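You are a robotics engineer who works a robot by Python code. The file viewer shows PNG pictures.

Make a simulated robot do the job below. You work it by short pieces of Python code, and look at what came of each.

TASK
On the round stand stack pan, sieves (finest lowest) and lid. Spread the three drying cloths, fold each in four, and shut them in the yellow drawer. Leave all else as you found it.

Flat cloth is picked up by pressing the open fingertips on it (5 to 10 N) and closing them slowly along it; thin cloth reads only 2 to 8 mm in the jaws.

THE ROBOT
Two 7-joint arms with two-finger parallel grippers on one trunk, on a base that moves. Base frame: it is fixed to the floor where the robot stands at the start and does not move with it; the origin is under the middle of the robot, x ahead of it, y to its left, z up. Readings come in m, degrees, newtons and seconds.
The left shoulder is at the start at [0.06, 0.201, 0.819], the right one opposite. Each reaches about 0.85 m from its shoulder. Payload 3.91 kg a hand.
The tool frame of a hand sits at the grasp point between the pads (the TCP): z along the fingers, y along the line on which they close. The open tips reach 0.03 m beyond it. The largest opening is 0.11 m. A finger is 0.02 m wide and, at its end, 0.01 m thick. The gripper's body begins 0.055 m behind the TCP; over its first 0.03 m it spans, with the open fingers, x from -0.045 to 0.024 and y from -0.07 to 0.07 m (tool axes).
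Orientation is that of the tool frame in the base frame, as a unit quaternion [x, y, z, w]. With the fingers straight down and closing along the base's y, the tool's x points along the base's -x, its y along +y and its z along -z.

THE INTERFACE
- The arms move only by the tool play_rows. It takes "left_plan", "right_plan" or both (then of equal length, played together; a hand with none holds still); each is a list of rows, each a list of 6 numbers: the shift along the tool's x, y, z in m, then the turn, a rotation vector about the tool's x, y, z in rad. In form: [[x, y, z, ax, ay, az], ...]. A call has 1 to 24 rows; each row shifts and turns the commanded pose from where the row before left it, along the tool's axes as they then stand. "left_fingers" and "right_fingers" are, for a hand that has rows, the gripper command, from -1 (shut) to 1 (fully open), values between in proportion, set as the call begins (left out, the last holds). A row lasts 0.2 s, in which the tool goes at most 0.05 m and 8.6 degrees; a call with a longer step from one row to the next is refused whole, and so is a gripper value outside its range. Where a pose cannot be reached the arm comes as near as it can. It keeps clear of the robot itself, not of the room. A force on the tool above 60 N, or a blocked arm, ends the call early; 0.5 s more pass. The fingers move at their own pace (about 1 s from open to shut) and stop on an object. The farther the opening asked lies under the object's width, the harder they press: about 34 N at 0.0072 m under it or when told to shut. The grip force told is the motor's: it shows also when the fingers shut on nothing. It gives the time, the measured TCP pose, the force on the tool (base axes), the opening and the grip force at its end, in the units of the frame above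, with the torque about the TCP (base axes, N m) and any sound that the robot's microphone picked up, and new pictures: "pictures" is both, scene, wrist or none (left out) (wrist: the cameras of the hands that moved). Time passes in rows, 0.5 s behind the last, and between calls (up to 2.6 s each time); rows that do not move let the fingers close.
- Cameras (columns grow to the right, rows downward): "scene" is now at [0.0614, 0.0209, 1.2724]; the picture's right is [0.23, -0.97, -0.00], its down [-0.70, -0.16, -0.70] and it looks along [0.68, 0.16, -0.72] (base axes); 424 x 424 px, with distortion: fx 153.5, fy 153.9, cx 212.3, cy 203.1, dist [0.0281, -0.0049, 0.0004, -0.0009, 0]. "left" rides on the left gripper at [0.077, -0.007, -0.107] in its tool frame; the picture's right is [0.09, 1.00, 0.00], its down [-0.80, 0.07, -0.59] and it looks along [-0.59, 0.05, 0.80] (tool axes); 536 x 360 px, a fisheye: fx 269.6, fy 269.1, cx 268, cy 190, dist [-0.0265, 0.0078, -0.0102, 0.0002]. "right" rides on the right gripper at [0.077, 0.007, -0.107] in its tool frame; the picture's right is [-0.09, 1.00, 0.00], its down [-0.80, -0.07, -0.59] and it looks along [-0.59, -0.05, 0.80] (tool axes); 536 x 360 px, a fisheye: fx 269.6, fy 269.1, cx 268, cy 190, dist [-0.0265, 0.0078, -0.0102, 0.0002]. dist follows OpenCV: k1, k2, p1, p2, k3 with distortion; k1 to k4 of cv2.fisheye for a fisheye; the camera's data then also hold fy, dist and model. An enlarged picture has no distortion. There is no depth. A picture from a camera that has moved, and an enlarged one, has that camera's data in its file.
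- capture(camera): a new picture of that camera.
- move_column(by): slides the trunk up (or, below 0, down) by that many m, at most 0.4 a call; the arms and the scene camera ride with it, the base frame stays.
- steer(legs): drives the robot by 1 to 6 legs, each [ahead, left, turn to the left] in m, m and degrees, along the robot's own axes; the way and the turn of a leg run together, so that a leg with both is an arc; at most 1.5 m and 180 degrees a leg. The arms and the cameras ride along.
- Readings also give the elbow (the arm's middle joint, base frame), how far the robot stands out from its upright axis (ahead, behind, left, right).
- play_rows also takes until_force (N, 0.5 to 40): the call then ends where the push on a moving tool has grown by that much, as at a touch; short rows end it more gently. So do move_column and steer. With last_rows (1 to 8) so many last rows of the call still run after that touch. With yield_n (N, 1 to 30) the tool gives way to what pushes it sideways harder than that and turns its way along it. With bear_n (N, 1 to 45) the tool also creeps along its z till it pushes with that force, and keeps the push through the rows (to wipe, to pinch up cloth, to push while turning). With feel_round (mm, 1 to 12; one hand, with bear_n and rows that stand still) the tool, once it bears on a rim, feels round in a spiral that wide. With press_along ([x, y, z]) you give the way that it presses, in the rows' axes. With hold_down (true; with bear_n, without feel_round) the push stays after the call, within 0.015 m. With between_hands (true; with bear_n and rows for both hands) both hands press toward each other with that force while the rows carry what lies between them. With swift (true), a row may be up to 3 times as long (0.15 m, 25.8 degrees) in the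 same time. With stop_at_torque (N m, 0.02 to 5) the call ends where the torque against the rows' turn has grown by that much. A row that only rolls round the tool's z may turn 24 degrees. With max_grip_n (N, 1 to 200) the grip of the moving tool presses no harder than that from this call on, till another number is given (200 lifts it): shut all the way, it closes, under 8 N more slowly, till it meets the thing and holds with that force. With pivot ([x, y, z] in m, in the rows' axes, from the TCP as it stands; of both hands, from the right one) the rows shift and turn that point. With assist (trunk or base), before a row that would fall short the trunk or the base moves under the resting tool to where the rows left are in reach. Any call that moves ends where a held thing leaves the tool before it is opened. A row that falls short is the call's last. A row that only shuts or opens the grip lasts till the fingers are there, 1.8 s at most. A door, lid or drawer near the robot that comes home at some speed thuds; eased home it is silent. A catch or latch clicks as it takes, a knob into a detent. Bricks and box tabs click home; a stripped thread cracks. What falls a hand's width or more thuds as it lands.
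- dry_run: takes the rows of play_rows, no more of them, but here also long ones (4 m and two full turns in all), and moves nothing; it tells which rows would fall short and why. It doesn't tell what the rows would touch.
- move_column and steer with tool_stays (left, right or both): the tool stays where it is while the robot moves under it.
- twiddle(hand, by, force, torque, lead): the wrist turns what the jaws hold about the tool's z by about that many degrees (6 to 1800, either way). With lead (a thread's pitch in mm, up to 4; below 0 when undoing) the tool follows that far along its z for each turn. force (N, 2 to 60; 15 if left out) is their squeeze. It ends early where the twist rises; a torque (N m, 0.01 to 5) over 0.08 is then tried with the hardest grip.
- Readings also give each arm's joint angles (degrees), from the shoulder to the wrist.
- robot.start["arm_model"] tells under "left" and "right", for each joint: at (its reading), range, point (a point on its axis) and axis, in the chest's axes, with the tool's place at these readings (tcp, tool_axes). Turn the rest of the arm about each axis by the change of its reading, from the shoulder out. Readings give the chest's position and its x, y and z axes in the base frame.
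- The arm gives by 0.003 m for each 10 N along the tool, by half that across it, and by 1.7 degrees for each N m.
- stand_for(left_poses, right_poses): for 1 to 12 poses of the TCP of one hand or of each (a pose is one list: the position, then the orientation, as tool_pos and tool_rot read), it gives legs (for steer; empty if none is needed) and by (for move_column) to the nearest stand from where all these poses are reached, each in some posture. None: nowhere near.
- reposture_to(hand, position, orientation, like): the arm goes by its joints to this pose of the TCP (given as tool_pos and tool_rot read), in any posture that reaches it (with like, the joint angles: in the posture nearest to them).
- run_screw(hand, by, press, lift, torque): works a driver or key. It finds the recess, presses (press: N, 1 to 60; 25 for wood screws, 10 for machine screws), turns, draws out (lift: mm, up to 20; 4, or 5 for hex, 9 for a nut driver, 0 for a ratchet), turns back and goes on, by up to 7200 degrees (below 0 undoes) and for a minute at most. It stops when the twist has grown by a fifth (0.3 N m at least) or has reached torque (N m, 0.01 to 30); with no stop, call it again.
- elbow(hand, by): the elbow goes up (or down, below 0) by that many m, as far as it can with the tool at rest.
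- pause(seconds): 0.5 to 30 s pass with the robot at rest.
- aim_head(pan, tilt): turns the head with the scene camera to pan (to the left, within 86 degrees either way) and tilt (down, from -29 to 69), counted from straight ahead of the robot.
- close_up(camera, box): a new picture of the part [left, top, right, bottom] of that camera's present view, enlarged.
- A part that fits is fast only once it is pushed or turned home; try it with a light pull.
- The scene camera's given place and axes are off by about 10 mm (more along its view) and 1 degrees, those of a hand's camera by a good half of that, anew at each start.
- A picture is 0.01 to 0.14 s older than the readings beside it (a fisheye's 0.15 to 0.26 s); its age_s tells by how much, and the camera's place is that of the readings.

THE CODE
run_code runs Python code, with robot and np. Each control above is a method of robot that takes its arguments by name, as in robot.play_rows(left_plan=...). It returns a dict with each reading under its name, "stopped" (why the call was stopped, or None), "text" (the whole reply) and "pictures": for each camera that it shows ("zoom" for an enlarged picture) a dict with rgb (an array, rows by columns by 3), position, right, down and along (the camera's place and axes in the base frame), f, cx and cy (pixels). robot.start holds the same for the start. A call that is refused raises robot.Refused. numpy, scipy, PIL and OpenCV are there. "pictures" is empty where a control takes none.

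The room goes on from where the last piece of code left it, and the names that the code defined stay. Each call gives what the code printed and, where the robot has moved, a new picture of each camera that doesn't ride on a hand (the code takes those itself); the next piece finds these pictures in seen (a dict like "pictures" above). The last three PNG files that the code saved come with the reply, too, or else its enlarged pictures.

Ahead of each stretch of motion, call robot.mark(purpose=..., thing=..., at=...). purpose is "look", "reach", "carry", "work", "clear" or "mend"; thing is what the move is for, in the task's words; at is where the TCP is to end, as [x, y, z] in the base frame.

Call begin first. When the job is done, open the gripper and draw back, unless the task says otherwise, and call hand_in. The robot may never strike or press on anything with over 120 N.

Request:
begin()

```text
The code runs in /workdir/runs/start0.
clock: 0.0
left_tool_pos: [0.4815, 0.2337, 0.8998]
left_tool_rot: [0.0, 1.0, 0.0, -0.002]
left_wrist_force: [0.0, 0.0, 0.0]
left_ft_torque: [0.0, 0.0, 0.0]
left_finger_gap: 0.1099
left_gripper_force: 0.0
left_joint angles: [-10.5, 20.1, -1.7, 76.7, -19.3, 86.7, 10.6]
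left_elbow: [0.174, 0.29, 1.124]
right_tool_pos: [0.4908, -0.1531, 0.9336]
right_tool_rot: [0.001, 1.0, 0.0, 0.0]
right_wrist_force: [0.0, 0.0, 0.0]
right_ft_torque: [0.0, 0.0, 0.0]
right_finger_gap: 0.1099
right_gripper_force: 0.0
right_joint angles: [-14.5, 25.5, 8.6, 68.4, -22.2, 94.0, 22.4]
right_elbow: [0.201, -0.272, 1.118]
trunk travel left (down, up): [-0.263, 0.327]
robot x, y, heading: [-0.0013, 0.001, -0.1]
stands out: [0.54, 0.29, 0.36, 0.35]
chest position: [0.0016, 0.0001, 0.8187]
chest axes: [[1.0, 0.0, -0.0019], [0.0, 1.0, -0.0002], [0.0019, 0.0002, 1.0]]
head pan, tilt: [13.1, 45.7]
at 0 s; pictures: scene
```

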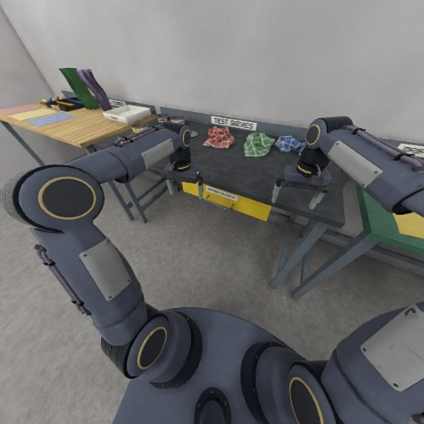

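```python
print(robot.start.keys())
print(robot.start['arm_model'])
print({k:(v if k!='rgb' else v.shape) for k,v in robot.start['pictures']['scene'].items()})
r=robot.close_up(camera='scene', box=[130,90,250,210])
print(r['text'])
r=robot.close_up(camera='scene', box=[190,90,330,230])
r=robot.capture(camera='left')
print(r['text'])
from PIL import Image
Image.fromarray(r['pictures']['left']['rgb']).save('l.png')
r=robot.capture(camera='right')
Image.fromarray(r['pictures']['right']['rgb']).save('r.png')
print({k:(v if k!='rgb' else v.shape) for k,v in r['pictures']['right'].items()})
```

```text
dict_keys(['stopped', 'text', 'clock', 'left_tool_pos', 'left_tool_rot', 'left_wrist_force', 'left_ft_torque', 'left_finger_gap', 'left_gripper_force', 'left_joint angles', 'left_elbow', 'right_tool_pos', 'right_tool_rot', 'right_wrist_force', 'right_ft_torque', 'right_finger_gap', 'right_gripper_force', 'right_joint angles', 'right_elbow', 'trunk travel left (down, up)', 'robot x, y, heading', 'stands out', 'chest position', 'chest axes', 'head pan, tilt', 'pictures', 'arm_model'])
{'left': {'at': [-10.46, 20.06, -1.71, 76.73, -19.29, 86.74, 10.59], 'range': [[-129.0, 129.0], [-84.0, 118.0], [-147.0, 147.0], [2.0, 152.0], [-164.0, 164.0], [-115.0, 115.0], [-172.0, 172.0]], 'point': [[0.0587, 0.1461, -0.1508], [0.0584, 0.2013, 0.0004], [0.0924, 0.228, 0.0921], [0.1718, 0.2903, 0.3061], [0.2698, 0.272, 0.3004], [0.478, 0.2332, 0.2883], [0.4781, 0.2333, 0.2183]], 'axis': [[-0.0018, 0.3427, 0.9394], [0.1823, 0.9238, -0.3367], [-0.3355, -0.2634, -0.9045], [0.1546, 0.9317, -0.3287], [-0.9815, 0.183, 0.057], [0.1834, 0.983, 0.0011], [-0.0001, -0.0011, 1.0]], 'slides': [False, False, False, False, False, False, False], 'tcp': [0.4781, 0.2334, 0.0833], 'tool_axes': [[-1.0, -0.0004, -0.0001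], [-0.0004, 1.0, 0.0011], [0.0001, 0.0011, -1.0]]}, 'right': {'at': [-14.47, 25.52, 8.55, 68.44, -22.23, 93.95, 22.44], 'range': [[-129.0, 129.0], [-84.0, 118.0], [-147.0, 147.0], [2.0, 152.0], [-164.0, 164.0], [-115.0, 115.0], [-172.0, 172.0]], 'point': [[0.0587, -0.1463, -0.1509], [0.0584, -0.2015, 0.0003], [0.1005, -0.2227, 0.0901], [0.1988, -0.272, 0.2996], [0.2909, -0.2341, 0.3068], [0.4866, -0.1535, 0.322], [0.4868, -0.1535, 0.252]], 'axis': [[0.0018, 0.3431, -0.9393], [-0.2505, 0.9095, 0.3317], [0.4154, -0.2085, 0.8854], [-0.3778, 0.8459, 0.3764], [0.9222, 0.3799, 0.0719], [-0.3808, 0.9246, -0.001], [0.0031, 0.0002, -1.0]], 'slides': [False, False, False, False, False, False, False], 'tcp': [0.4872, -0.1534, 0.117], 'tool_axes': [[-1.0, 0.001, -0.0031], [0.001, 1.0, 0.0002], [0.0031, 0.0002, -1.0]]}}
{'position': array([0.0614, 0.0209, 1.2724]), 'right': array([ 2.264e-01, -9.740e-01, -3.000e-04]), 'down': array([-0.6982, -0.1621, -0.6974]), 'along': array([ 0.6792,  0.158 , -0.7167]), 'f': 153.5, 'cx': 212.3, 'cy': 203.1, 'fy': 153.9, 'dist': array([ 0.0281, -0.0049,  0.0004, -0.0009,  0.    ]), 'model': 'radial', 'age_s': 0.026, 'rgb': (424, 424, 3)}
3.56 times; it has an f, cx and cy of its own
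taken
{'position': array([ 0.413 , -0.1452,  1.0408]), 'right': array([8.760e-02, 9.961e-01, 4.000e-04]), 'down': array([ 0.8007, -0.0706,  0.5949]), 'along': array([ 0.5926, -0.0518, -0.8039]), 'f': 269.6, 'cx': 268.0, 'cy': 190.0, 'fy': 269.1, 'dist': array([-0.0265,  0.0078, -0.0102,  0.0002]), 'model': 'fisheye', 'age_s': 0.174, 'rgb': (360, 536, 3)}
at 0 s; pictures: l.png, r.png
```

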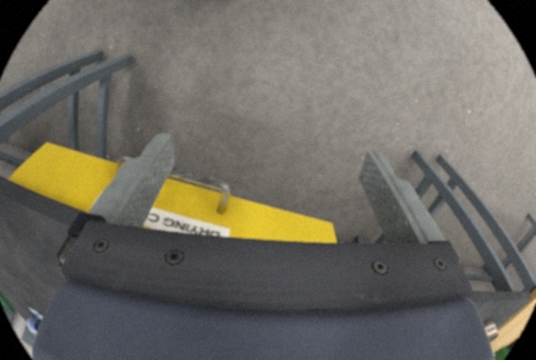

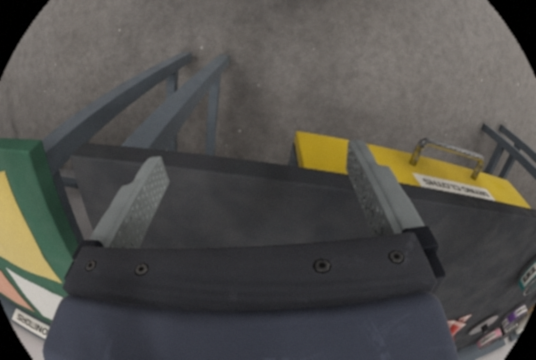

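```python
def zoom(box, name, cam='scene', up=2):
    r=robot.close_up(camera=cam, box=box)
    p=r['pictures']['zoom']
    im=Image.fromarray(p['rgb'])
    if up!=1: im=im.resize((im.width*up,im.height*up),Image.LANCZOS)
    im.save(name)
    return p
z1=zoom([130,90,220,180],'z1.png')
z2=zoom([195,100,315,220],'z2.png')
z3=zoom([100,60,400,360],'z3.png')
print({k:(v if k!='rgb' else v.shape) for k,v in z1.items()})
```

```text
{'position': array([0.0614, 0.0209, 1.2724]), 'right': array([ 2.264e-01, -9.740e-01, -3.000e-04]), 'down': array([-0.6982, -0.1621, -0.6974]), 'along': array([ 0.6792,  0.158 , -0.7167]), 'f': 729.2, 'cx': 387.3, 'cy': 530.8, 'age_s': 0.026, 'rgb': (424, 424, 3)}
at 0 s; pictures: z1.png, z2.png, z3.png
```

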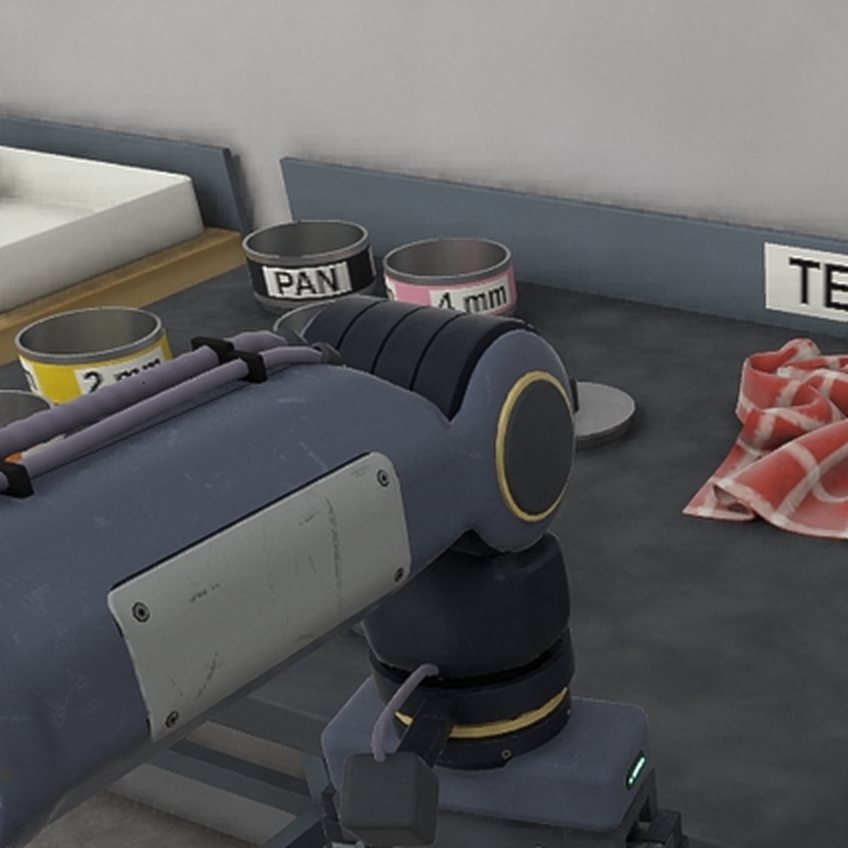

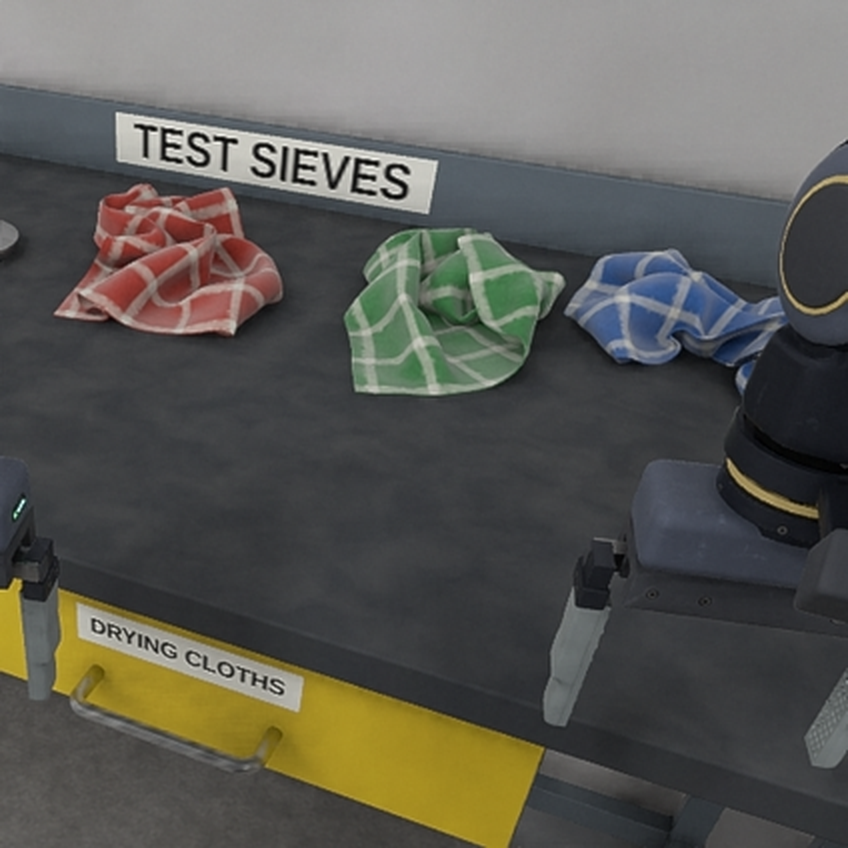

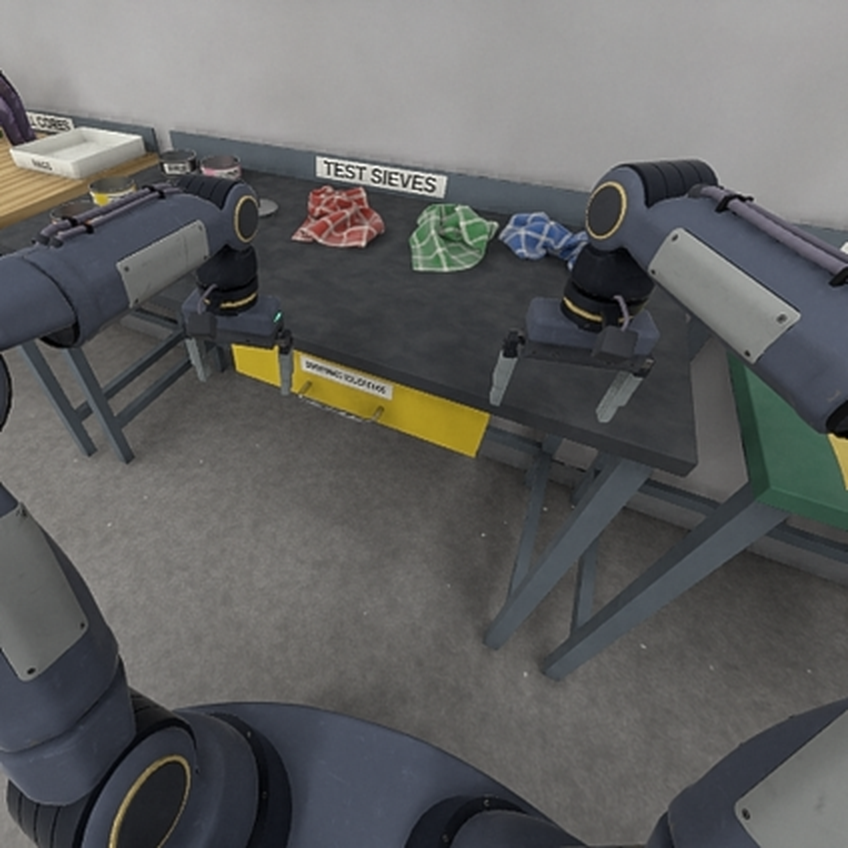

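```python
import cv2
from scipy.spatial.transform import Rotation as Rot
from PIL import ImageDraw
np.set_printoptions(precision=4,suppress=True,linewidth=150)
def ray(p,u,v):
    f=p['f'];fy=p.get('fy',f)
    K=np.array([[f,0,p['cx']],[0,fy,p['cy']],[0,0,1.]])
    m=p.get('model')
    if m=='fisheye':
        xd=(u-p['cx'])/f; yd=(v-p['cy'])/fy; td=np.hypot(xd,yd); k=p['dist']; t=td
        for _ in range(20):
            t=t-(t*(1+k[0]*t**2+k[1]*t**4+k[2]*t**6+k[3]*t**8)-td)/(1+3*k[0]*t**2+5*k[1]*t**4+7*k[2]*t**6+9*k[3]*t**8)
        s=np.sin(t)/max(td,1e-9); c=np.array([xd*s,yd*s,np.cos(t)])
    elif m=='radial':
        x=cv2.undistortPointsIter(np.array([[[u,v]]],float),K,np.array(p['dist']),None,None,(3,50,1e-9))[0,0]; c=np.array([x[0],x[1],1])
    else:
        c=np.array([(u-p['cx'])/f,(v-p['cy'])/fy,1])
    d=c[0]*np.array(p['right'])+c[1]*np.array(p['down'])+c[2]*np.array(p['along'])
    return np.array(p['position'],float),d/np.linalg.norm(d)
def proj(p,X):
    X=np.atleast_2d(np.array(X,float))-p['position']
    x=X@p['right'];y=X@p['down'];z=X@p['along']
    f=p['f'];fy=p.get('fy',f);m=p.get('model')
    if m=='fisheye':
        r=np.hypot(x,y);t=np.arctan2(r,z);k=p['dist'];td=t*(1+k[0]*t**2+k[1]*t**4+k[2]*t**6+k[3]*t**8)
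        a=x/np.maximum(r,1e-9)*td;b=y/np.maximum(r,1e-9)*td
    else:
        a=x/z;b=y/z
        if m=='radial':
            k=p['dist'];r2=a*a+b*b;g=1+k[0]*r2+k[1]*r2**2+k[4]*r2**3
            a,b=a*g+2*k[2]*a*b+k[3]*(r2+2*a*a), b*g+k[2]*(r2+2*b*b)+2*k[3]*a*b
    return np.stack([a*f+p['cx'],b*fy+p['cy']],-1)
def onz(p,u,v,z):
    o,d=ray(p,u,v);return o+d*(z-o[2])/d[2]
def tri(*rays):
    A=np.zeros((3,3));b=np.zeros(3)
    for o,d in rays:
        M=np.eye(3)-np.outer(d,d);A+=M;b+=M@o
    X=np.linalg.solve(A,b)
    return X,[round(float(np.linalg.norm(np.cross(X-o,d))),4) for o,d in rays]
def U(p,u,v,up=2): return ray(p,(u+.5)/up-.5,(v+.5)/up-.5)
def Z(p,u,v,z,up=2): return onz(p,(u+.5)/up-.5,(v+.5)/up-.5,z)
pl=robot.capture(camera='left')['pictures']['left'];pr=robot.capture(camera='right')['pictures']['right']
print('drawer bottom right',tri(U(z3,477,457),ray(pr,297,131),ray(pl,49,142)))
print('handle post R',tri(U(z2,274,735),ray(pr,413,163)))
print('handle post L',tri(U(z2,97,673),ray(pr,476,177),ray(pl,221,210)))
print('drawer bottom left',tri(U(z3,236,371),ray(pl,332,222)))
print('label',tri(U(z2,301,710),ray(pr,414,173)))
for z in (0.72,0.75,0.78):
  print(z,[Z(z3,*q,z) for q in [(696,463),(490,397),(300,338),(172,152)]], [onz(pr,*q,z) for q in [(75,155),(250,176),(400,197),(525,220)]])
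```

```text
drawer bottom right (array([ 0.5652, -0.1241,  0.6918]), [0.0092, 0.0077, 0.0024])
handle post R (array([0.596 , 0.0416, 0.7376]), [0.0096, 0.0096])
handle post L (array([0.6306, 0.1813, 0.7401]), [0.0154, 0.0086, 0.0074])
drawer bottom left (array([0.8681, 0.4375, 0.4981]), [0.0022, 0.0022])
label (array([0.5905, 0.026 , 0.7706]), [0.0095, 0.0095])
0.72 [array([ 0.5964, -0.4507,  0.72  ]), array([ 0.6745, -0.1459,  0.72  ]), array([0.7641, 0.226 , 0.72  ]), array([1.8074, 1.0224, 0.72  ])] [array([ 0.5498, -0.4768,  0.72  ]), array([ 0.6224, -0.1893,  0.72  ]), array([0.6831, 0.0509, 0.72  ]), array([0.8102, 0.5131, 0.72  ])]
0.75 [array([ 0.5673, -0.425 ,  0.75  ]), array([ 0.6412, -0.1368,  0.75  ]), array([0.726 , 0.2149, 0.75  ]), array([1.7126, 0.968 , 0.75  ])] [array([ 0.537 , -0.4458,  0.75  ]), array([ 0.6028, -0.1852,  0.75  ]), array([0.6579, 0.0326, 0.75  ]), array([0.7731, 0.4515, 0.75  ])]
0.78 [array([ 0.5383, -0.3994,  0.78  ]), array([ 0.6079, -0.1278,  0.78  ]), array([0.6878, 0.2038, 0.78  ]), array([1.6178, 0.9136, 0.78  ])] [array([ 0.5242, -0.4147,  0.78  ]), array([ 0.5832, -0.1811,  0.78  ]), array([0.6326, 0.0143, 0.78  ]), array([0.7359, 0.39  , 0.78  ])]
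at 0 s; pictures: none, as the robot has not moved
```

```python
H=0.80
th=np.radians(-14); n=np.array([np.cos(th),np.sin(th),0]); e=np.array([-np.sin(th),np.cos(th),0]); O=np.array([0.519,-0.382,0])
def tb(X): return np.array([(X-O)@n,(X-O)@e,X[2]])
for nm,q,z in [('pan',(307,240),.85),('4mm',(448,259),.85),('2mm',(90,333),.85),('x',(0,410),.85),('y',(330,325),.85),('lid',(590,405),.81),('red',(685,512),.8)]:
    X=Z(z1,*q,z);print(nm,X,tb(X))
for nm,q,z in [('red',(170,270),.81),('green',(440,320),.81),('blue',(680,320),.81),('greenc',(355,392),.8),('back',(560,255),.8)]:
    X=Z(z2,*q,z);print(nm,X,tb(X))
for q in [(696,463),(490,397),(300,338),(172,152),(0,240),(110,278),(690,320)]:
    X=Z(z3,*q,.8);print(q,X,tb(X))
z4=zoom([70,90,180,200],'z4.png')
z5=zoom([0,50,170,220],'z5.png')
z6=zoom([290,110,424,300],'z6.png')
```

```text
pan [1.3673 0.7548 0.85  ] [0.5481 1.3082 0.85  ]
4mm [1.3478 0.6124 0.85  ] [0.5636 1.1653 0.85  ]
2mm [1.1198 0.8207 0.85  ] [0.292  1.3123 0.85  ]
x [0.9705 0.8017 0.85  ] [0.1518 1.2578 0.85  ]
y [1.1785 0.6441 0.85  ] [0.3917 1.1551 0.85  ]
lid [1.1702 0.4284 0.81  ] [0.4358 0.9439 0.81  ]
red [1.0284 0.3118 0.8   ] [0.3264 0.7964 0.8   ]
red [1.1263 0.2213 0.81  ] [0.4433 0.7323 0.81  ]
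green [ 1.0762 -0.0431  0.81  ] [0.4586 0.4636 0.81  ]
blue [ 1.1262 -0.2589  0.81  ] [0.5594 0.2663 0.81  ]
greenc [0.944  0.0225 0.8   ] [0.3146 0.4953 0.8   ]
back [ 1.2765 -0.1613  0.8   ] [0.6816 0.3974 0.8   ]
(696, 463) [ 0.5189 -0.3824  0.8   ] [-0.     -0.0004  0.8   ]
(490, 397) [ 0.5857 -0.1218  0.8   ] [0.0017 0.2687 0.8   ]
(300, 338) [0.6623 0.1963 0.8   ] [-0.0008  0.5958  0.8   ]
(172, 152) [1.5546 0.8774 0.8   ] [0.7001 1.4725 0.8   ]
(0, 240) [0.867  0.9757 0.8   ] [0.0092 1.4016 0.8   ]
(110, 278) [0.7701 0.6309 0.8   ] [-0.0014  1.0436  0.8   ]
(690, 320) [ 0.8759 -0.485   0.8   ] [ 0.3712 -0.0136  0.8   ]
at 0 s; pictures: z4.png, z5.png, z6.png
```

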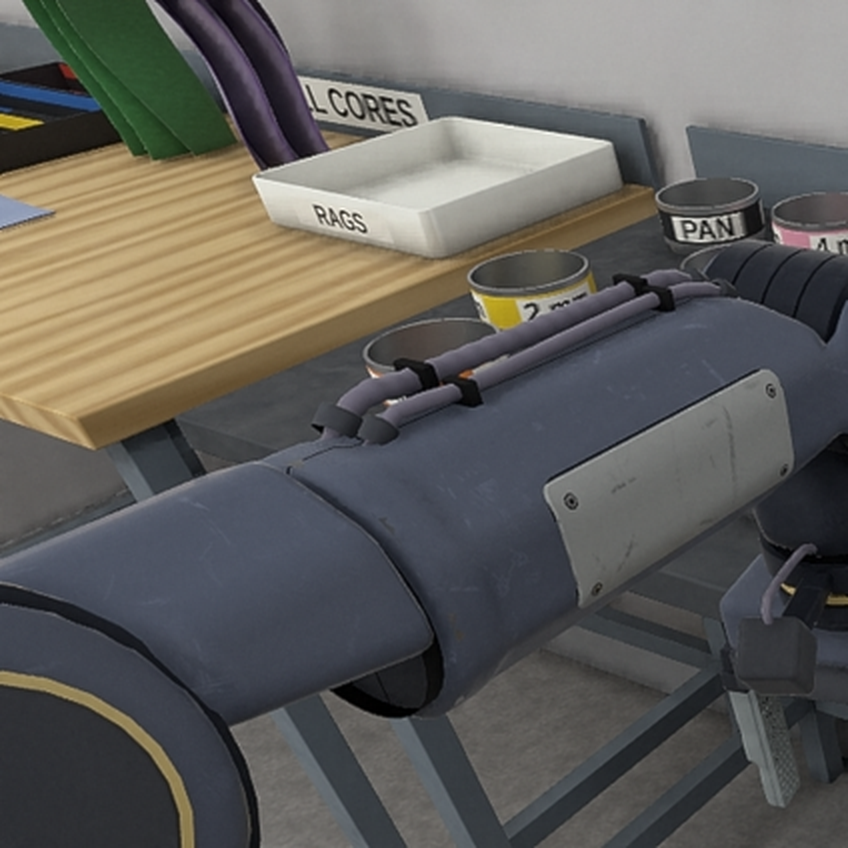

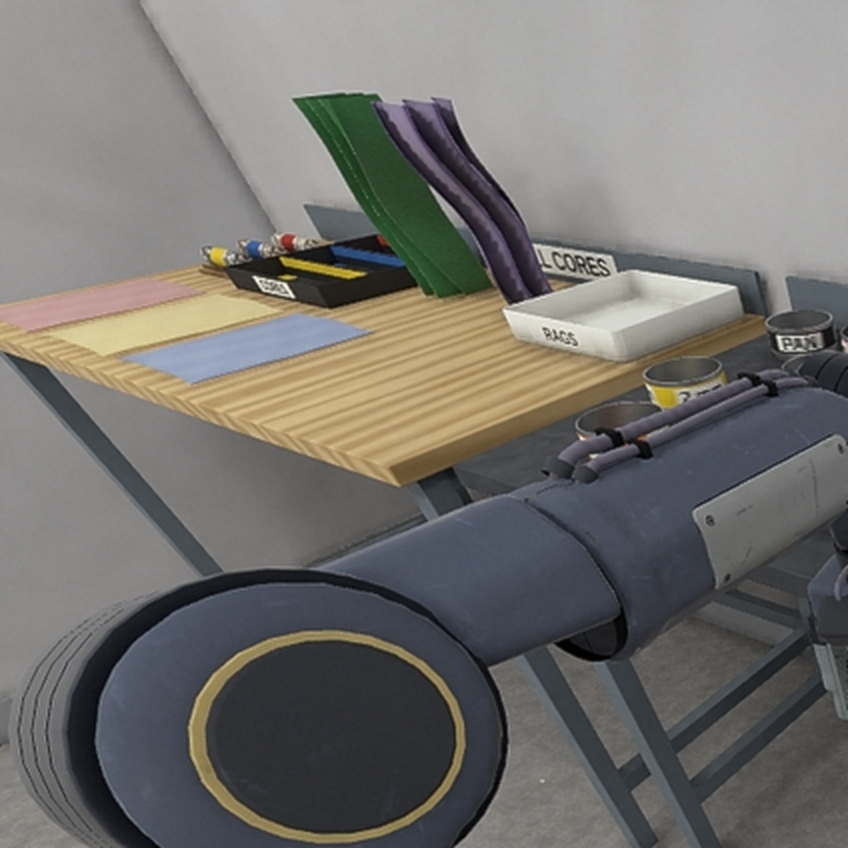

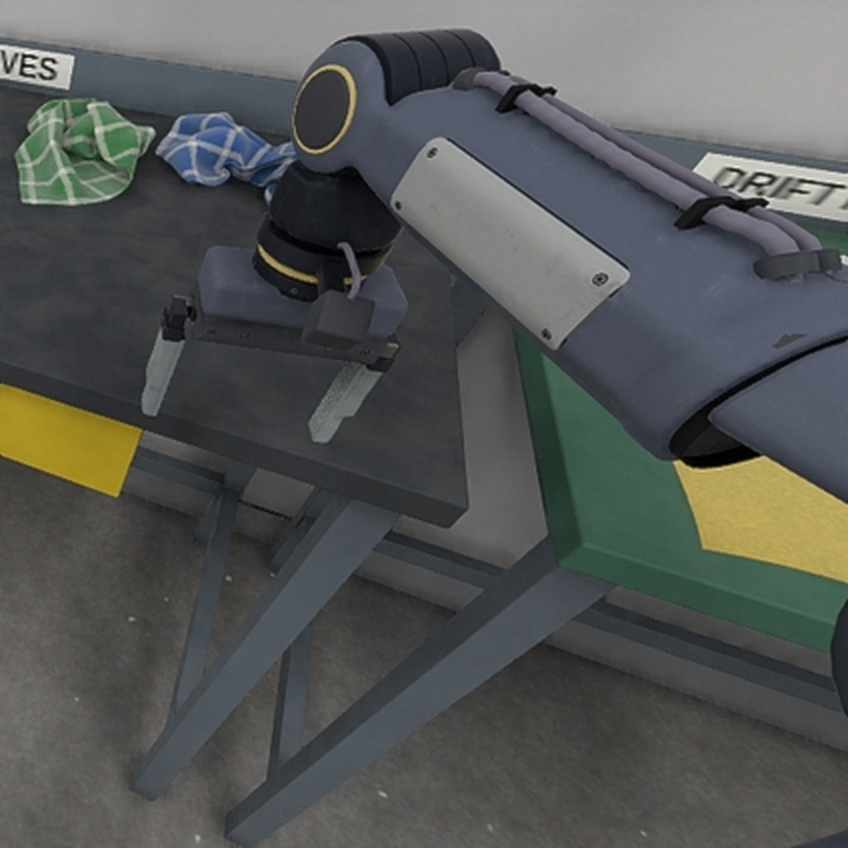

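```python
for a,b in [((244,247),(370,233)),((384,268),(512,252)),((16,345),(165,322))]:
    print(np.linalg.norm(Z(z1,*a,.85)-Z(z1,*b,.85)))
for z in (.85,.88,.91,.94):
    print(z,[tb(Z(z5,*q,z)) for q in [(397,463),(770,318),(0,333)]])
s0=robot.start['pictures']['scene']
for z in (.6,.65):
    print(z,[onz(s0,*q,z) for q in [(165,309),(190,307),(215,309),(245,318),(275,337),(290,350),(115,420)]])
z7=zoom([90,220,294,424],'z7.png')
print(tb(np.zeros(3)))
```

```text
0.1111190897236184
0.11278600619813933
0.11246268212551426
0.85 [array([-0.0867,  1.3933,  0.85  ]), array([0.5362, 1.3621, 0.85  ]), array([-0.0867,  2.4175,  0.85  ])]
0.88 [array([-0.119 ,  1.3142,  0.88  ]), array([0.4597, 1.2852, 0.88  ]), array([-0.119 ,  2.2657,  0.88  ])]
0.91 [array([-0.1513,  1.2352,  0.91  ]), array([0.3832, 1.2084, 0.91  ]), array([-0.1513,  2.1139,  0.91  ])]
0.94 [array([-0.1836,  1.1561,  0.94  ]), array([0.3066, 1.1316, 0.94  ]), array([-0.1836,  1.9621,  0.94  ])]
0.6 [array([0.1391, 0.215 , 0.6   ]), array([0.1647, 0.1286, 0.6   ]), array([0.1793, 0.0381, 0.6   ]), array([ 0.1781, -0.07  ,  0.6   ]), array([ 0.1513, -0.1691,  0.6   ]), array([ 0.131 , -0.2128,  0.6   ]), array([-0.102 ,  0.2355,  0.6   ])]
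0.65 [array([0.1333, 0.2006, 0.65  ]), array([0.157 , 0.1206, 0.65  ]), array([0.1706, 0.0369, 0.65  ]), array([ 0.1694, -0.0632,  0.65  ]), array([ 0.1446, -0.155 ,  0.65  ]), array([ 0.1258, -0.1954,  0.65  ]), array([-0.0899,  0.2196,  0.65  ])]
[-0.596   0.2451  0.    ]
at 0 s; pictures: z7.png
```

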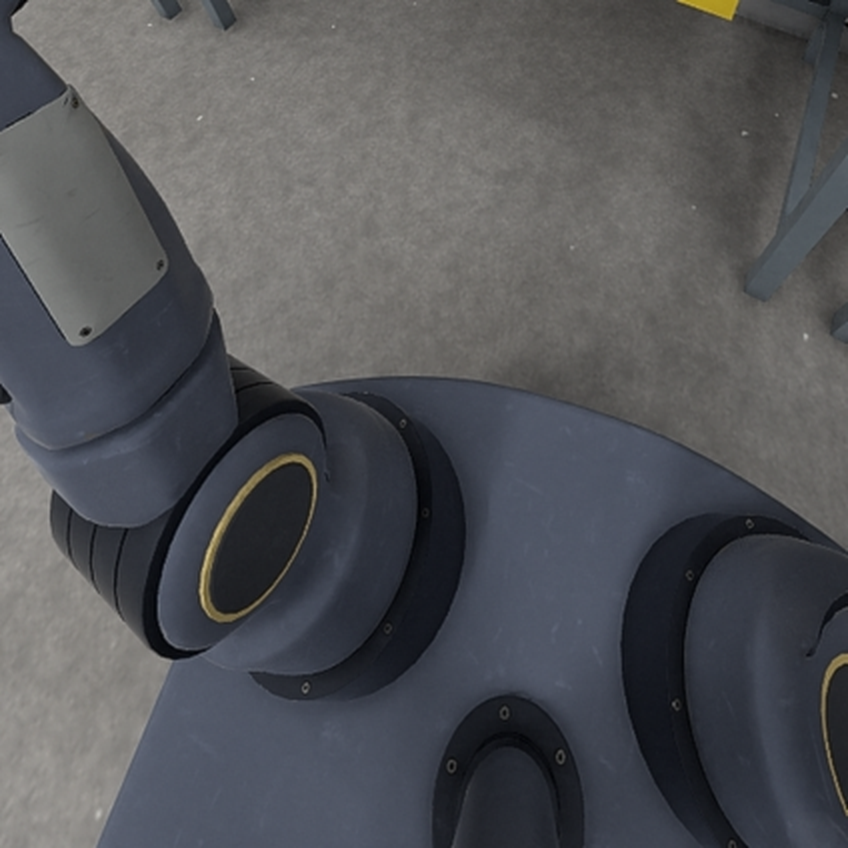

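```python
def short(r,keys=None):
    for k in ['stopped','clock','robot x, y, heading','chest position','left_tool_pos','left_tool_rot','left_wrist_force','left_finger_gap','right_tool_pos','right_tool_rot','right_wrist_force','right_finger_gap']:
        if k in r: print(k,r[k],end='; ')
    print()
S=dict(robot.start)
def upd(r):
    S.update({k:v for k,v in r.items() if k not in('pictures',)}); return r
def leg_to(x,y,h):
    x0,y0,h0=S['robot x, y, heading']; t=np.radians(h-h0); a=np.radians(h0)+t/2
    d=np.array([x-x0,y-y0]); k=1/np.sinc(t/2/np.pi)
    return [float(k*(d[0]*np.cos(a)+d[1]*np.sin(a))),float(k*(-d[0]*np.sin(a)+d[1]*np.cos(a))),float(h-h0)]
def TB(d,s,z=0): return O+d*n+s*e+np.array([0,0,z])
P=TB(-0.27,1.08)
robot.mark(purpose='reach',thing='pan',at=TB(0.21,1.31,1.15).tolist())
r=upd(robot.move_column(by=0.25));short(r)
lg=leg_to(P[0],P[1],-14);print(P,lg)
r=upd(robot.steer(legs=[lg]));print(r['text'])
```

```text
stopped None; clock 3.6; robot x, y, heading [-0.0013, 0.001, -0.1]; chest position [0.0021, 0.0002, 1.0687]; left_tool_pos [0.4823, 0.2342, 1.1488]; left_tool_rot [0.0, 1.0, 0.0, -0.003]; left_wrist_force [-0.1, -0.3, 0.1]; left_finger_gap 0.1099; right_tool_pos [0.4915, -0.1536, 1.1831]; right_tool_rot [0.001, 1.0, 0.0, -0.001]; right_wrist_force [0.1, 0.1, -0.2]; right_finger_gap 0.1099; 
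[0.5183 0.7312 0.    ] [0.4270878019998509, 0.7904270375233962, -13.9]
clock: 8.7
left_tool_pos: [1.0346, 0.8642, 1.1499]
left_tool_rot: [0.111, 0.994, 0.0, -0.003]
left_wrist_force: [-0.1, -0.2, 0.4]
left_ft_torque: [0.03, -0.02, 0.01]
left_finger_gap: 0.1099
left_gripper_force: 0.0
left_joint angles: [-10.4, 20.1, -1.6, 76.7, -19.3, 86.8, 10.6]
left_elbow: [0.747, 0.987, 1.374]
right_tool_pos: [0.9584, 0.4845, 1.1837]
right_tool_rot: [0.111, 0.994, 0.0, -0.001]
right_wrist_force: [0.1, -0.1, 0.0]
right_ft_torque: [0.02, 0.01, 0.0]
right_finger_gap: 0.1099
right_gripper_force: 0.0
right_joint angles: [-14.6, 25.5, 8.3, 68.4, -22.1, 94.0, 22.4]
right_elbow: [0.6491, 0.433, 1.368]
trunk travel left (down, up): [-0.513, 0.077]
robot x, y, heading: [0.5152, 0.7407, -12.6]
stands out: [0.54, 0.29, 0.36, 0.35]
chest position: [0.515, 0.7419, 1.0688]
chest axes: [[0.9754, -0.2202, -0.002], [0.2202, 0.9754, -0.0003], [0.002, -0.0002, 1.0]]
head pan, tilt: [13.1, 45.7]
at 9 s; pictures: scene
```

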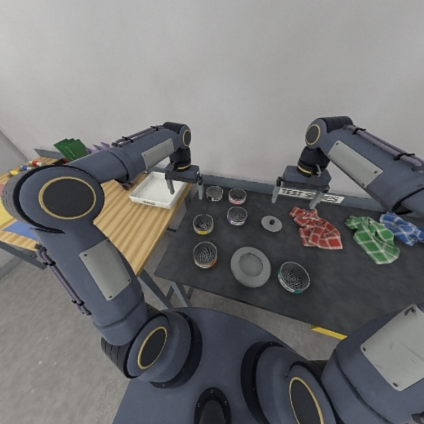

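```python
a1=zoom([185,175,255,245],'z1.png')
a2=zoom([185,225,275,315],'z2.png')
a3=zoom([245,205,335,295],'z3.png')
```

```text
at 9 s; pictures: z1.png, z2.png, z3.png
```

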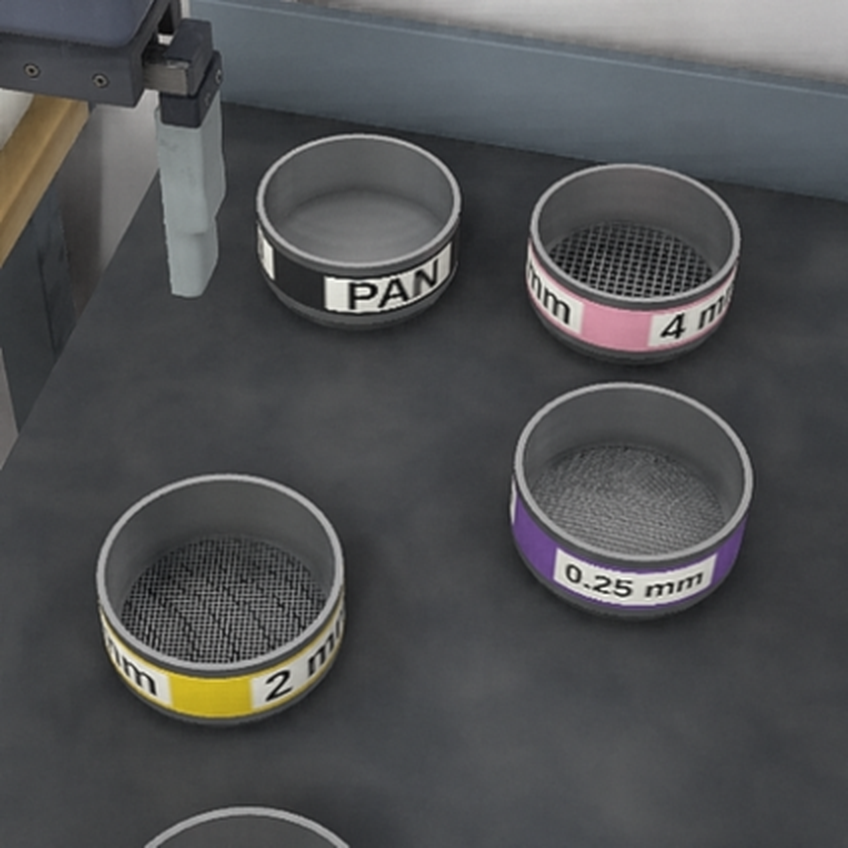

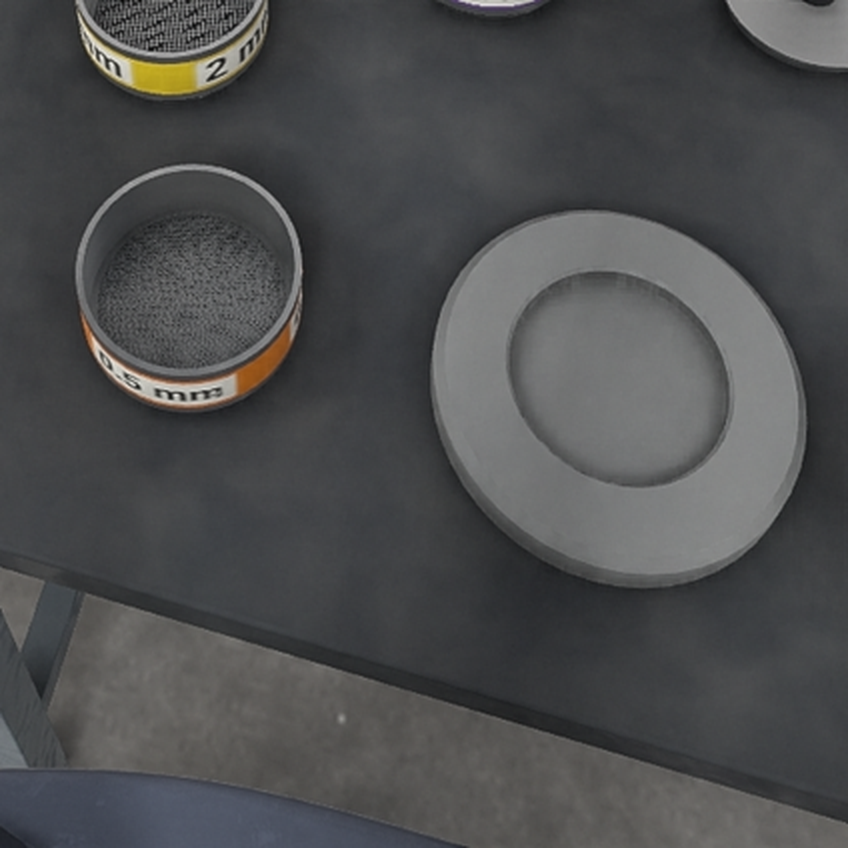

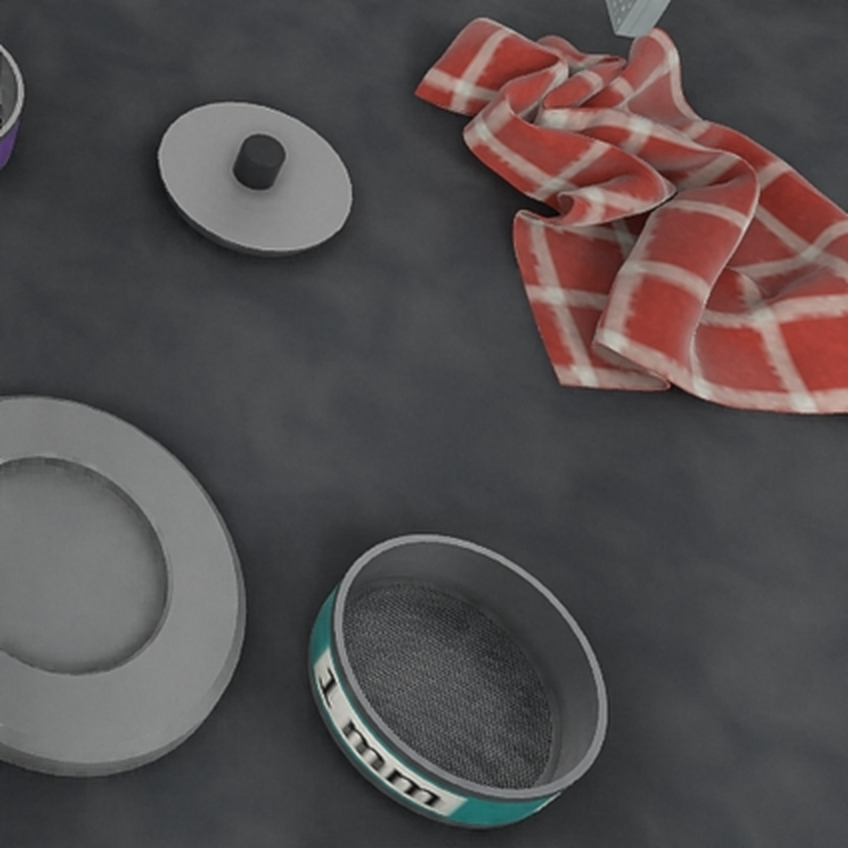

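```python
def cap(cam,name=None,up=2):
    p=robot.capture(camera=cam)['pictures'][cam]
    if name:
        im=Image.fromarray(p['rgb']);im.resize((im.width*up,im.height*up),Image.LANCZOS).save(name)
    return p
pl1=cap('left','l.png');pr1=cap('right','r.png')
a4=zoom([160,150,230,220],'z1.png')
a5=zoom([265,155,335,225],'z2.png')
import os
os.utime('l.png');os.utime('r.png')
```

```text
at 9 s; pictures: l.png, r.png, z2.png
```

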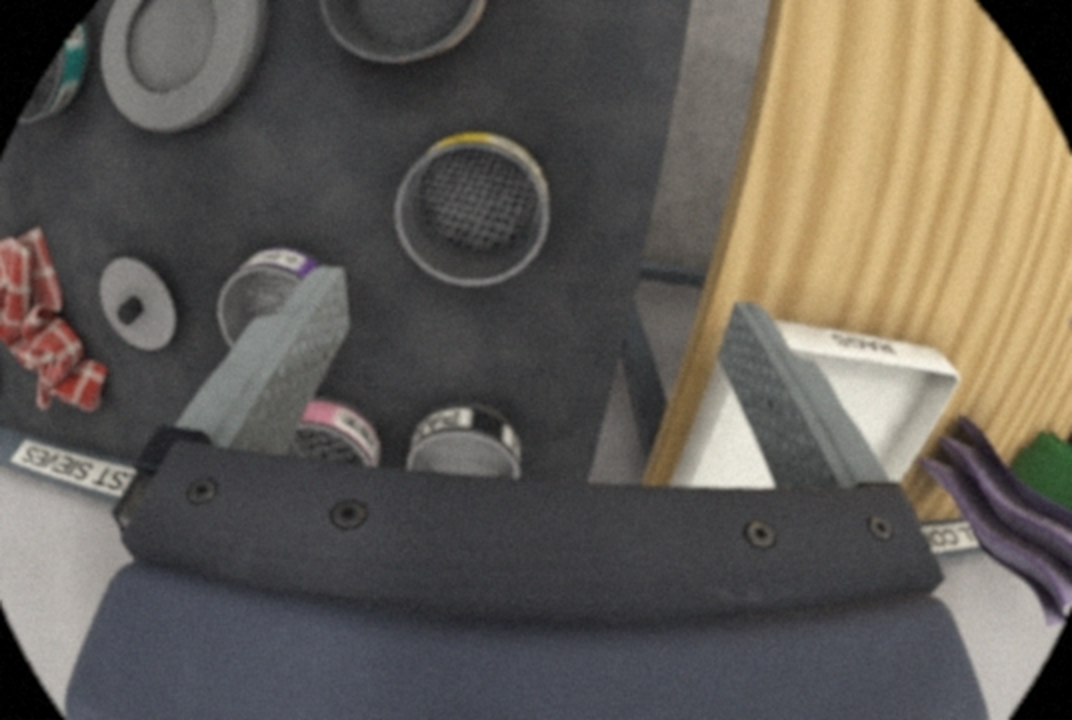

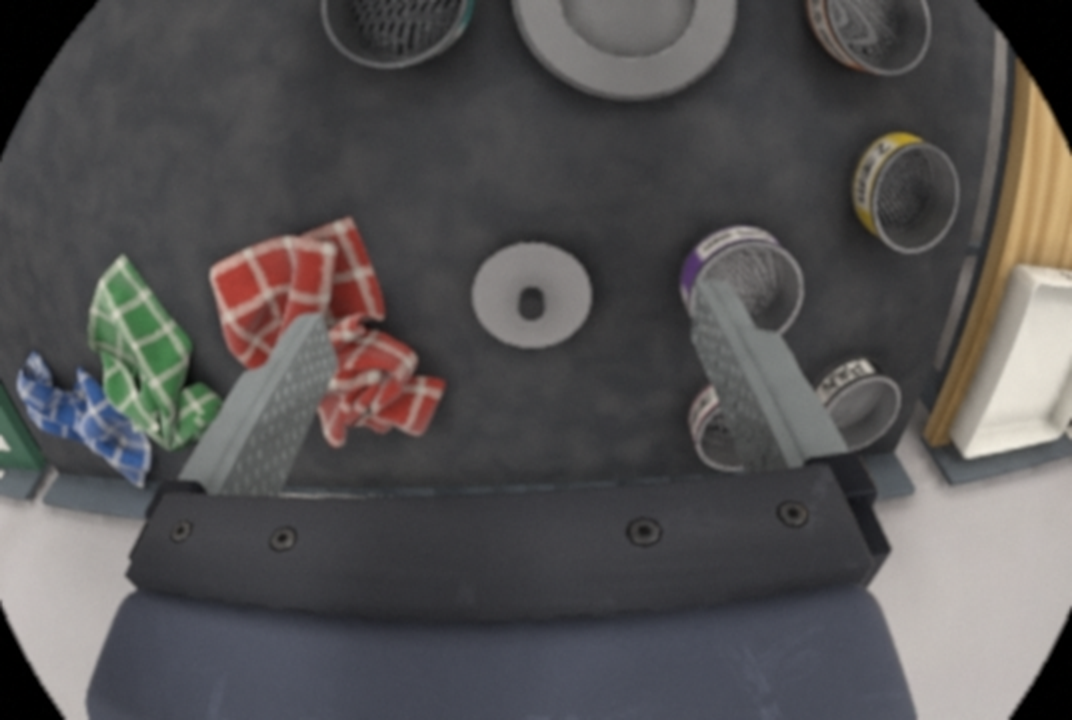

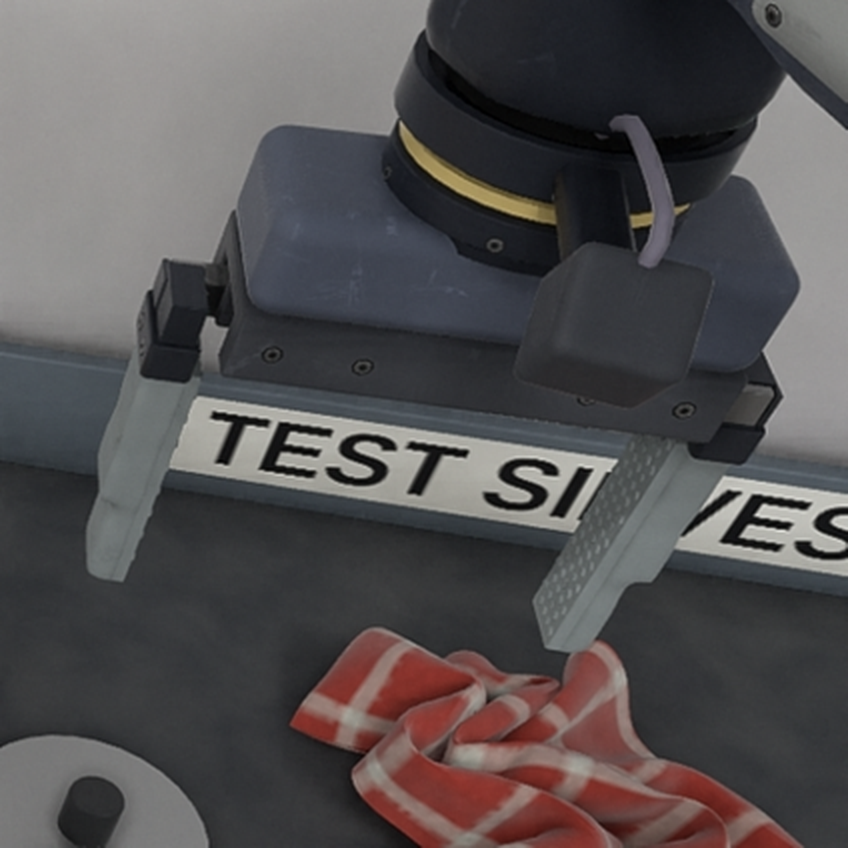

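```python
from scipy.optimize import least_squares
from scipy.ndimage import map_coordinates, gaussian_filter
def fitcirc(P):
    P=np.array(P)[:,:2];A=np.c_[2*P,np.ones(len(P))];s=np.linalg.lstsq(A,(P**2).sum(1),rcond=None)[0]
    return s[:2],np.sqrt(s[2]+s[:2]@s[:2])
def ridge(p,c,r,z,w=3,angs=None,mode='ridge',sig=0.7):
    g=gaussian_filter(p['rgb'].astype(float).min(2) if mode=='ridge' else p['rgb'].astype(float).mean(2),sig)
    out=[]
    for a in np.radians(np.arange(0,360,6) if angs is None else angs):
        f=lambda a,r:proj(p,[c[0]+r*np.cos(a),c[1]+r*np.sin(a),z])[0]
        q=f(a,r);t=f(a+.01,r)-q;nn=np.array([t[1],-t[0]]);nn/=np.linalg.norm(nn)
        if nn@(f(a,r+.001)-q)<0:nn=-nn
        t/=np.linalg.norm(t)
        s=np.arange(-w-2,w+2.01,.1)
        if not(w+3<q[0]<g.shape[1]-w-3 and w+3<q[1]<g.shape[0]-w-3):continue
        v=np.mean([map_coordinates(g,[q[1]+s*nn[1]+k*t[1],q[0]+s*nn[0]+k*t[0]],order=3,prefilter=False) for k in(-1,0,1)],0)
        if mode=='ridge': sc=v[20:-20]-np.maximum(v[:-40],v[40:])*.5-.25*(v[:-40]+v[40:])
        elif mode=='down': sc=v[15:-25]-v[25:-15]
        else: sc=v[25:-15]-v[15:-25]
        i=np.argmax(sc)
        if sc[i]>3 and 0<i<len(sc)-1: out.append(q+s[20+i]*nn)
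    return np.array(out)
def rim(p,pts,z,up=2,w=2.5,**k):
    c,r=fitcirc([Z(p,*q,z,up) for q in pts])
    for it in range(2):
        E=ridge(p,c,r,z,w,**k); P=np.array([onz(p,*q,z) for q in E])
        res=least_squares(lambda x:np.hypot(*(P[:,:2]-x[:2]).T)-x[2],[*c,r],loss='cauchy',f_scale=.0004);c,r=res.x[:2],res.x[2]
    ok=abs(res.fun)<max(.0006,2*np.median(abs(res.fun)))
    return E[ok],c,r
obs=[]
L=[('pan',a1,'s',[(258,203),(360,136),(459,200),(358,267)]),('4',a1,'s',[(532,228),(630,166),(739,235),(640,302)]),('.25',a1,'s',[(515,470),(625,384),(752,478),(640,560)]),('2',a1,'s',[(100,580),(225,476),(343,570),(215,668)]),
('.5',a2,'s',[(79,272),(192,166),(300,265),(190,372)]),('1',a3,'s',[(339,615),(425,538),(604,710),(520,793)]),
('2',pl1,'l',[(398,212),(472,143),(547,210),(472,284)]),('.5',pl1,'l',[(323,8),(345,45),(390,61),(440,50),(475,18)]),
('2',pr1,'r',[(873,200),(918,143),(957,195),(912,251)]),('.25',pr1,'r',[(697,277),(745,240),(802,288),(785,330)]),('1',pr1,'r',[(324,8),(345,52),(388,67),(435,53),(463,15)]),('.5',pr1,'r',[(827,10),(848,55),(890,74),(920,57),(929,25)]),('pan',pr1,'r',[(832,408),(875,376),(899,400),(880,435),(855,449)])]
for nm,p,cam,pts in L:
    E,c,rr=rim(p,pts,.85); print(nm,cam,len(E),c,round(rr,4)); obs.append((nm,p,cam,E))
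```

```text
pan s 58 [1.3415 0.7391] 0.053
4 s 59 [1.3164 0.5913] 0.0534
.25 s 60 [1.15   0.6101] 0.0535
2 s 60 [1.0899 0.8026] 0.0534
.5 s 60 [0.9133 0.7853] 0.0537
1 s 59 [0.8177 0.4076] 0.0544
2 l 48 [1.0869 0.8054] 0.0588
.5 l 15 [0.889  0.7859] 0.062
2 r 56 [1.0955 0.8434] 0.0576
.25 r 34 [1.1623 0.6362] 0.0573
1 r 22 [0.806  0.4159] 0.0582
.5 r 29 [0.9035 0.8223] 0.0581
pan r 37 [1.3683 0.78  ] 0.0554
at 9 s; pictures: none, as the robot has not moved
```

```python
def pose(h,s=None):
    s=s or S
    return np.array(s[h+'_tool_pos']),Rot.from_quat(s[h+'_tool_rot'])
for p in (pl1,pr1,a1,a5): print({k:v for k,v in p.items() if k!='rgb'})
def tips(h,s=None):
    s=s or S
    P,R=pose(h,s);g=s[h+'_finger_gap']/2
    return np.array([P+R.apply([x,y*g,0.03]) for y in(1,-1) for x in(.01,-.01)])
print(proj(a5,tips('right'))*2, proj(a1,tips('left'))*2, proj(pl1,tips('left'))*2, proj(pr1,tips('right'))*2)
print('knob',tri(U(a3,262,151),U(pr1,531,307)),tri(U(a3,262,151),U(pl1,126,314)),tri(U(pr1,531,307),U(pl1,126,314)))
print('redcorner',tri(U(a3,560,384),U(pr1,350,218)),tri(U(a3,560,384),U(z2,55,315)),tri(U(a3,560,384),U(pl1,38,229)))
print('redcorner2',tri(U(a3,416,94),U(pr1,444,380)),tri(U(a3,416,94),U(pl1,106,366)))
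```

```text
{'position': array([0.9577, 0.8747, 1.2569]), 'right': array([0.1319, 0.9913, 0.0016]), 'down': array([ 0.799 , -0.1072,  0.5916]), 'along': array([ 0.5866, -0.0768, -0.8062]), 'f': 269.6, 'cx': 268.0, 'cy': 190.0, 'fy': 269.1, 'dist': array([-0.0265,  0.0078, -0.0102,  0.0002]), 'model': 'fisheye', 'age_s': 0.177}
{'position': array([0.884 , 0.5094, 1.291 ]), 'right': array([0.3049, 0.9524, 0.    ]), 'down': array([ 0.7664, -0.2453,  0.5936]), 'along': array([ 0.5654, -0.181 , -0.8048]), 'f': 269.6, 'cx': 268.0, 'cy': 190.0, 'fy': 269.1, 'dist': array([-0.0265,  0.0078, -0.0102,  0.0002]), 'model': 'fisheye', 'age_s': 0.195}
{'position': array([0.578 , 0.749 , 1.5225]), 'right': array([ 0.0063, -1.    , -0.0002]), 'down': array([-0.7168, -0.0044, -0.6973]), 'along': array([ 0.6973,  0.0045, -0.7168]), 'f': 930.9, 'cx': 165.3, 'cy': 170.5, 'age_s': 0.047}
{'position': array([0.578 , 0.749 , 1.5225]), 'right': array([ 0.0063, -1.    , -0.0002]), 'down': array([-0.7168, -0.0044, -0.6973]), 'along': array([ 0.6973,  0.0045, -0.7168]), 'f': 936.3, 'cx': -317.4, 'cy': 291.2, 'age_s': 0.047}
[[110.9433 525.0218]
 [107.8935 478.4769]
 [527.0774 588.1826]
 [513.1685 538.4662]] [[-182.9463  191.5797]
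 [-158.1249  153.373 ]
 [ 138.6623  243.1671]
 [ 156.9387  202.6954]] [[720.2666 304.277 ]
 [703.865  358.912 ]
 [348.6633 274.8743]
 [354.2672 332.9725]] [[717.5769 276.0798]
 [712.1566 333.9883]
 [347.747  305.1771]
 [364.1036 359.5291]]
knob (array([1.1053, 0.4273, 0.8499]), [0.0069, 0.0069]) (array([1.0984, 0.4243, 0.8587]), [0.0054, 0.0054]) (array([1.098 , 0.4357, 0.8745]), [0.0006, 0.0006])
redcorner (array([0.9822, 0.2804, 0.7965]), [0.0025, 0.0025]) (array([0.9661, 0.2957, 0.8274]), [0.0022, 0.0022]) (array([0.9671, 0.2964, 0.8335]), [0.0063, 0.0063])
redcorner2 (array([1.1892, 0.2944, 0.8014]), [0.0075, 0.0075]) (array([1.1691, 0.3015, 0.8267]), [0.006, 0.006])
at 9 s; pictures: none, as the robot has not moved
```

```python
def mosaic(ims,name,cols=2):
    w=max(i.width for i in ims);h=max(i.height for i in ims);rows=(len(ims)+cols-1)//cols
    M=Image.new('RGB',(w*cols,h*rows))
    for k,i in enumerate(ims):M.paste(i,((k%cols)*w,(k//cols)*h))
    M.save(name)
def zz(box,cam='scene'): return robot.close_up(camera=cam,box=box)['pictures']['zoom']
def img(p,up=1): 
    im=Image.fromarray(p['rgb']);return im.resize((im.width*up,im.height*up),Image.LANCZOS)
f1=zz([130,115,220,205],'left');f2=zz([335,125,425,215],'left');f3=zz([110,130,200,220],'right');f4=zz([325,115,415,205],'right')
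print(f1['rgb'].shape)
mosaic([img(f) for f in(f1,f2,f3,f4)],'z1.png')
img(a4,2).save('z2.png')
```

```text
(536, 536, 3)
at 9 s; pictures: z1.png, z2.png
```

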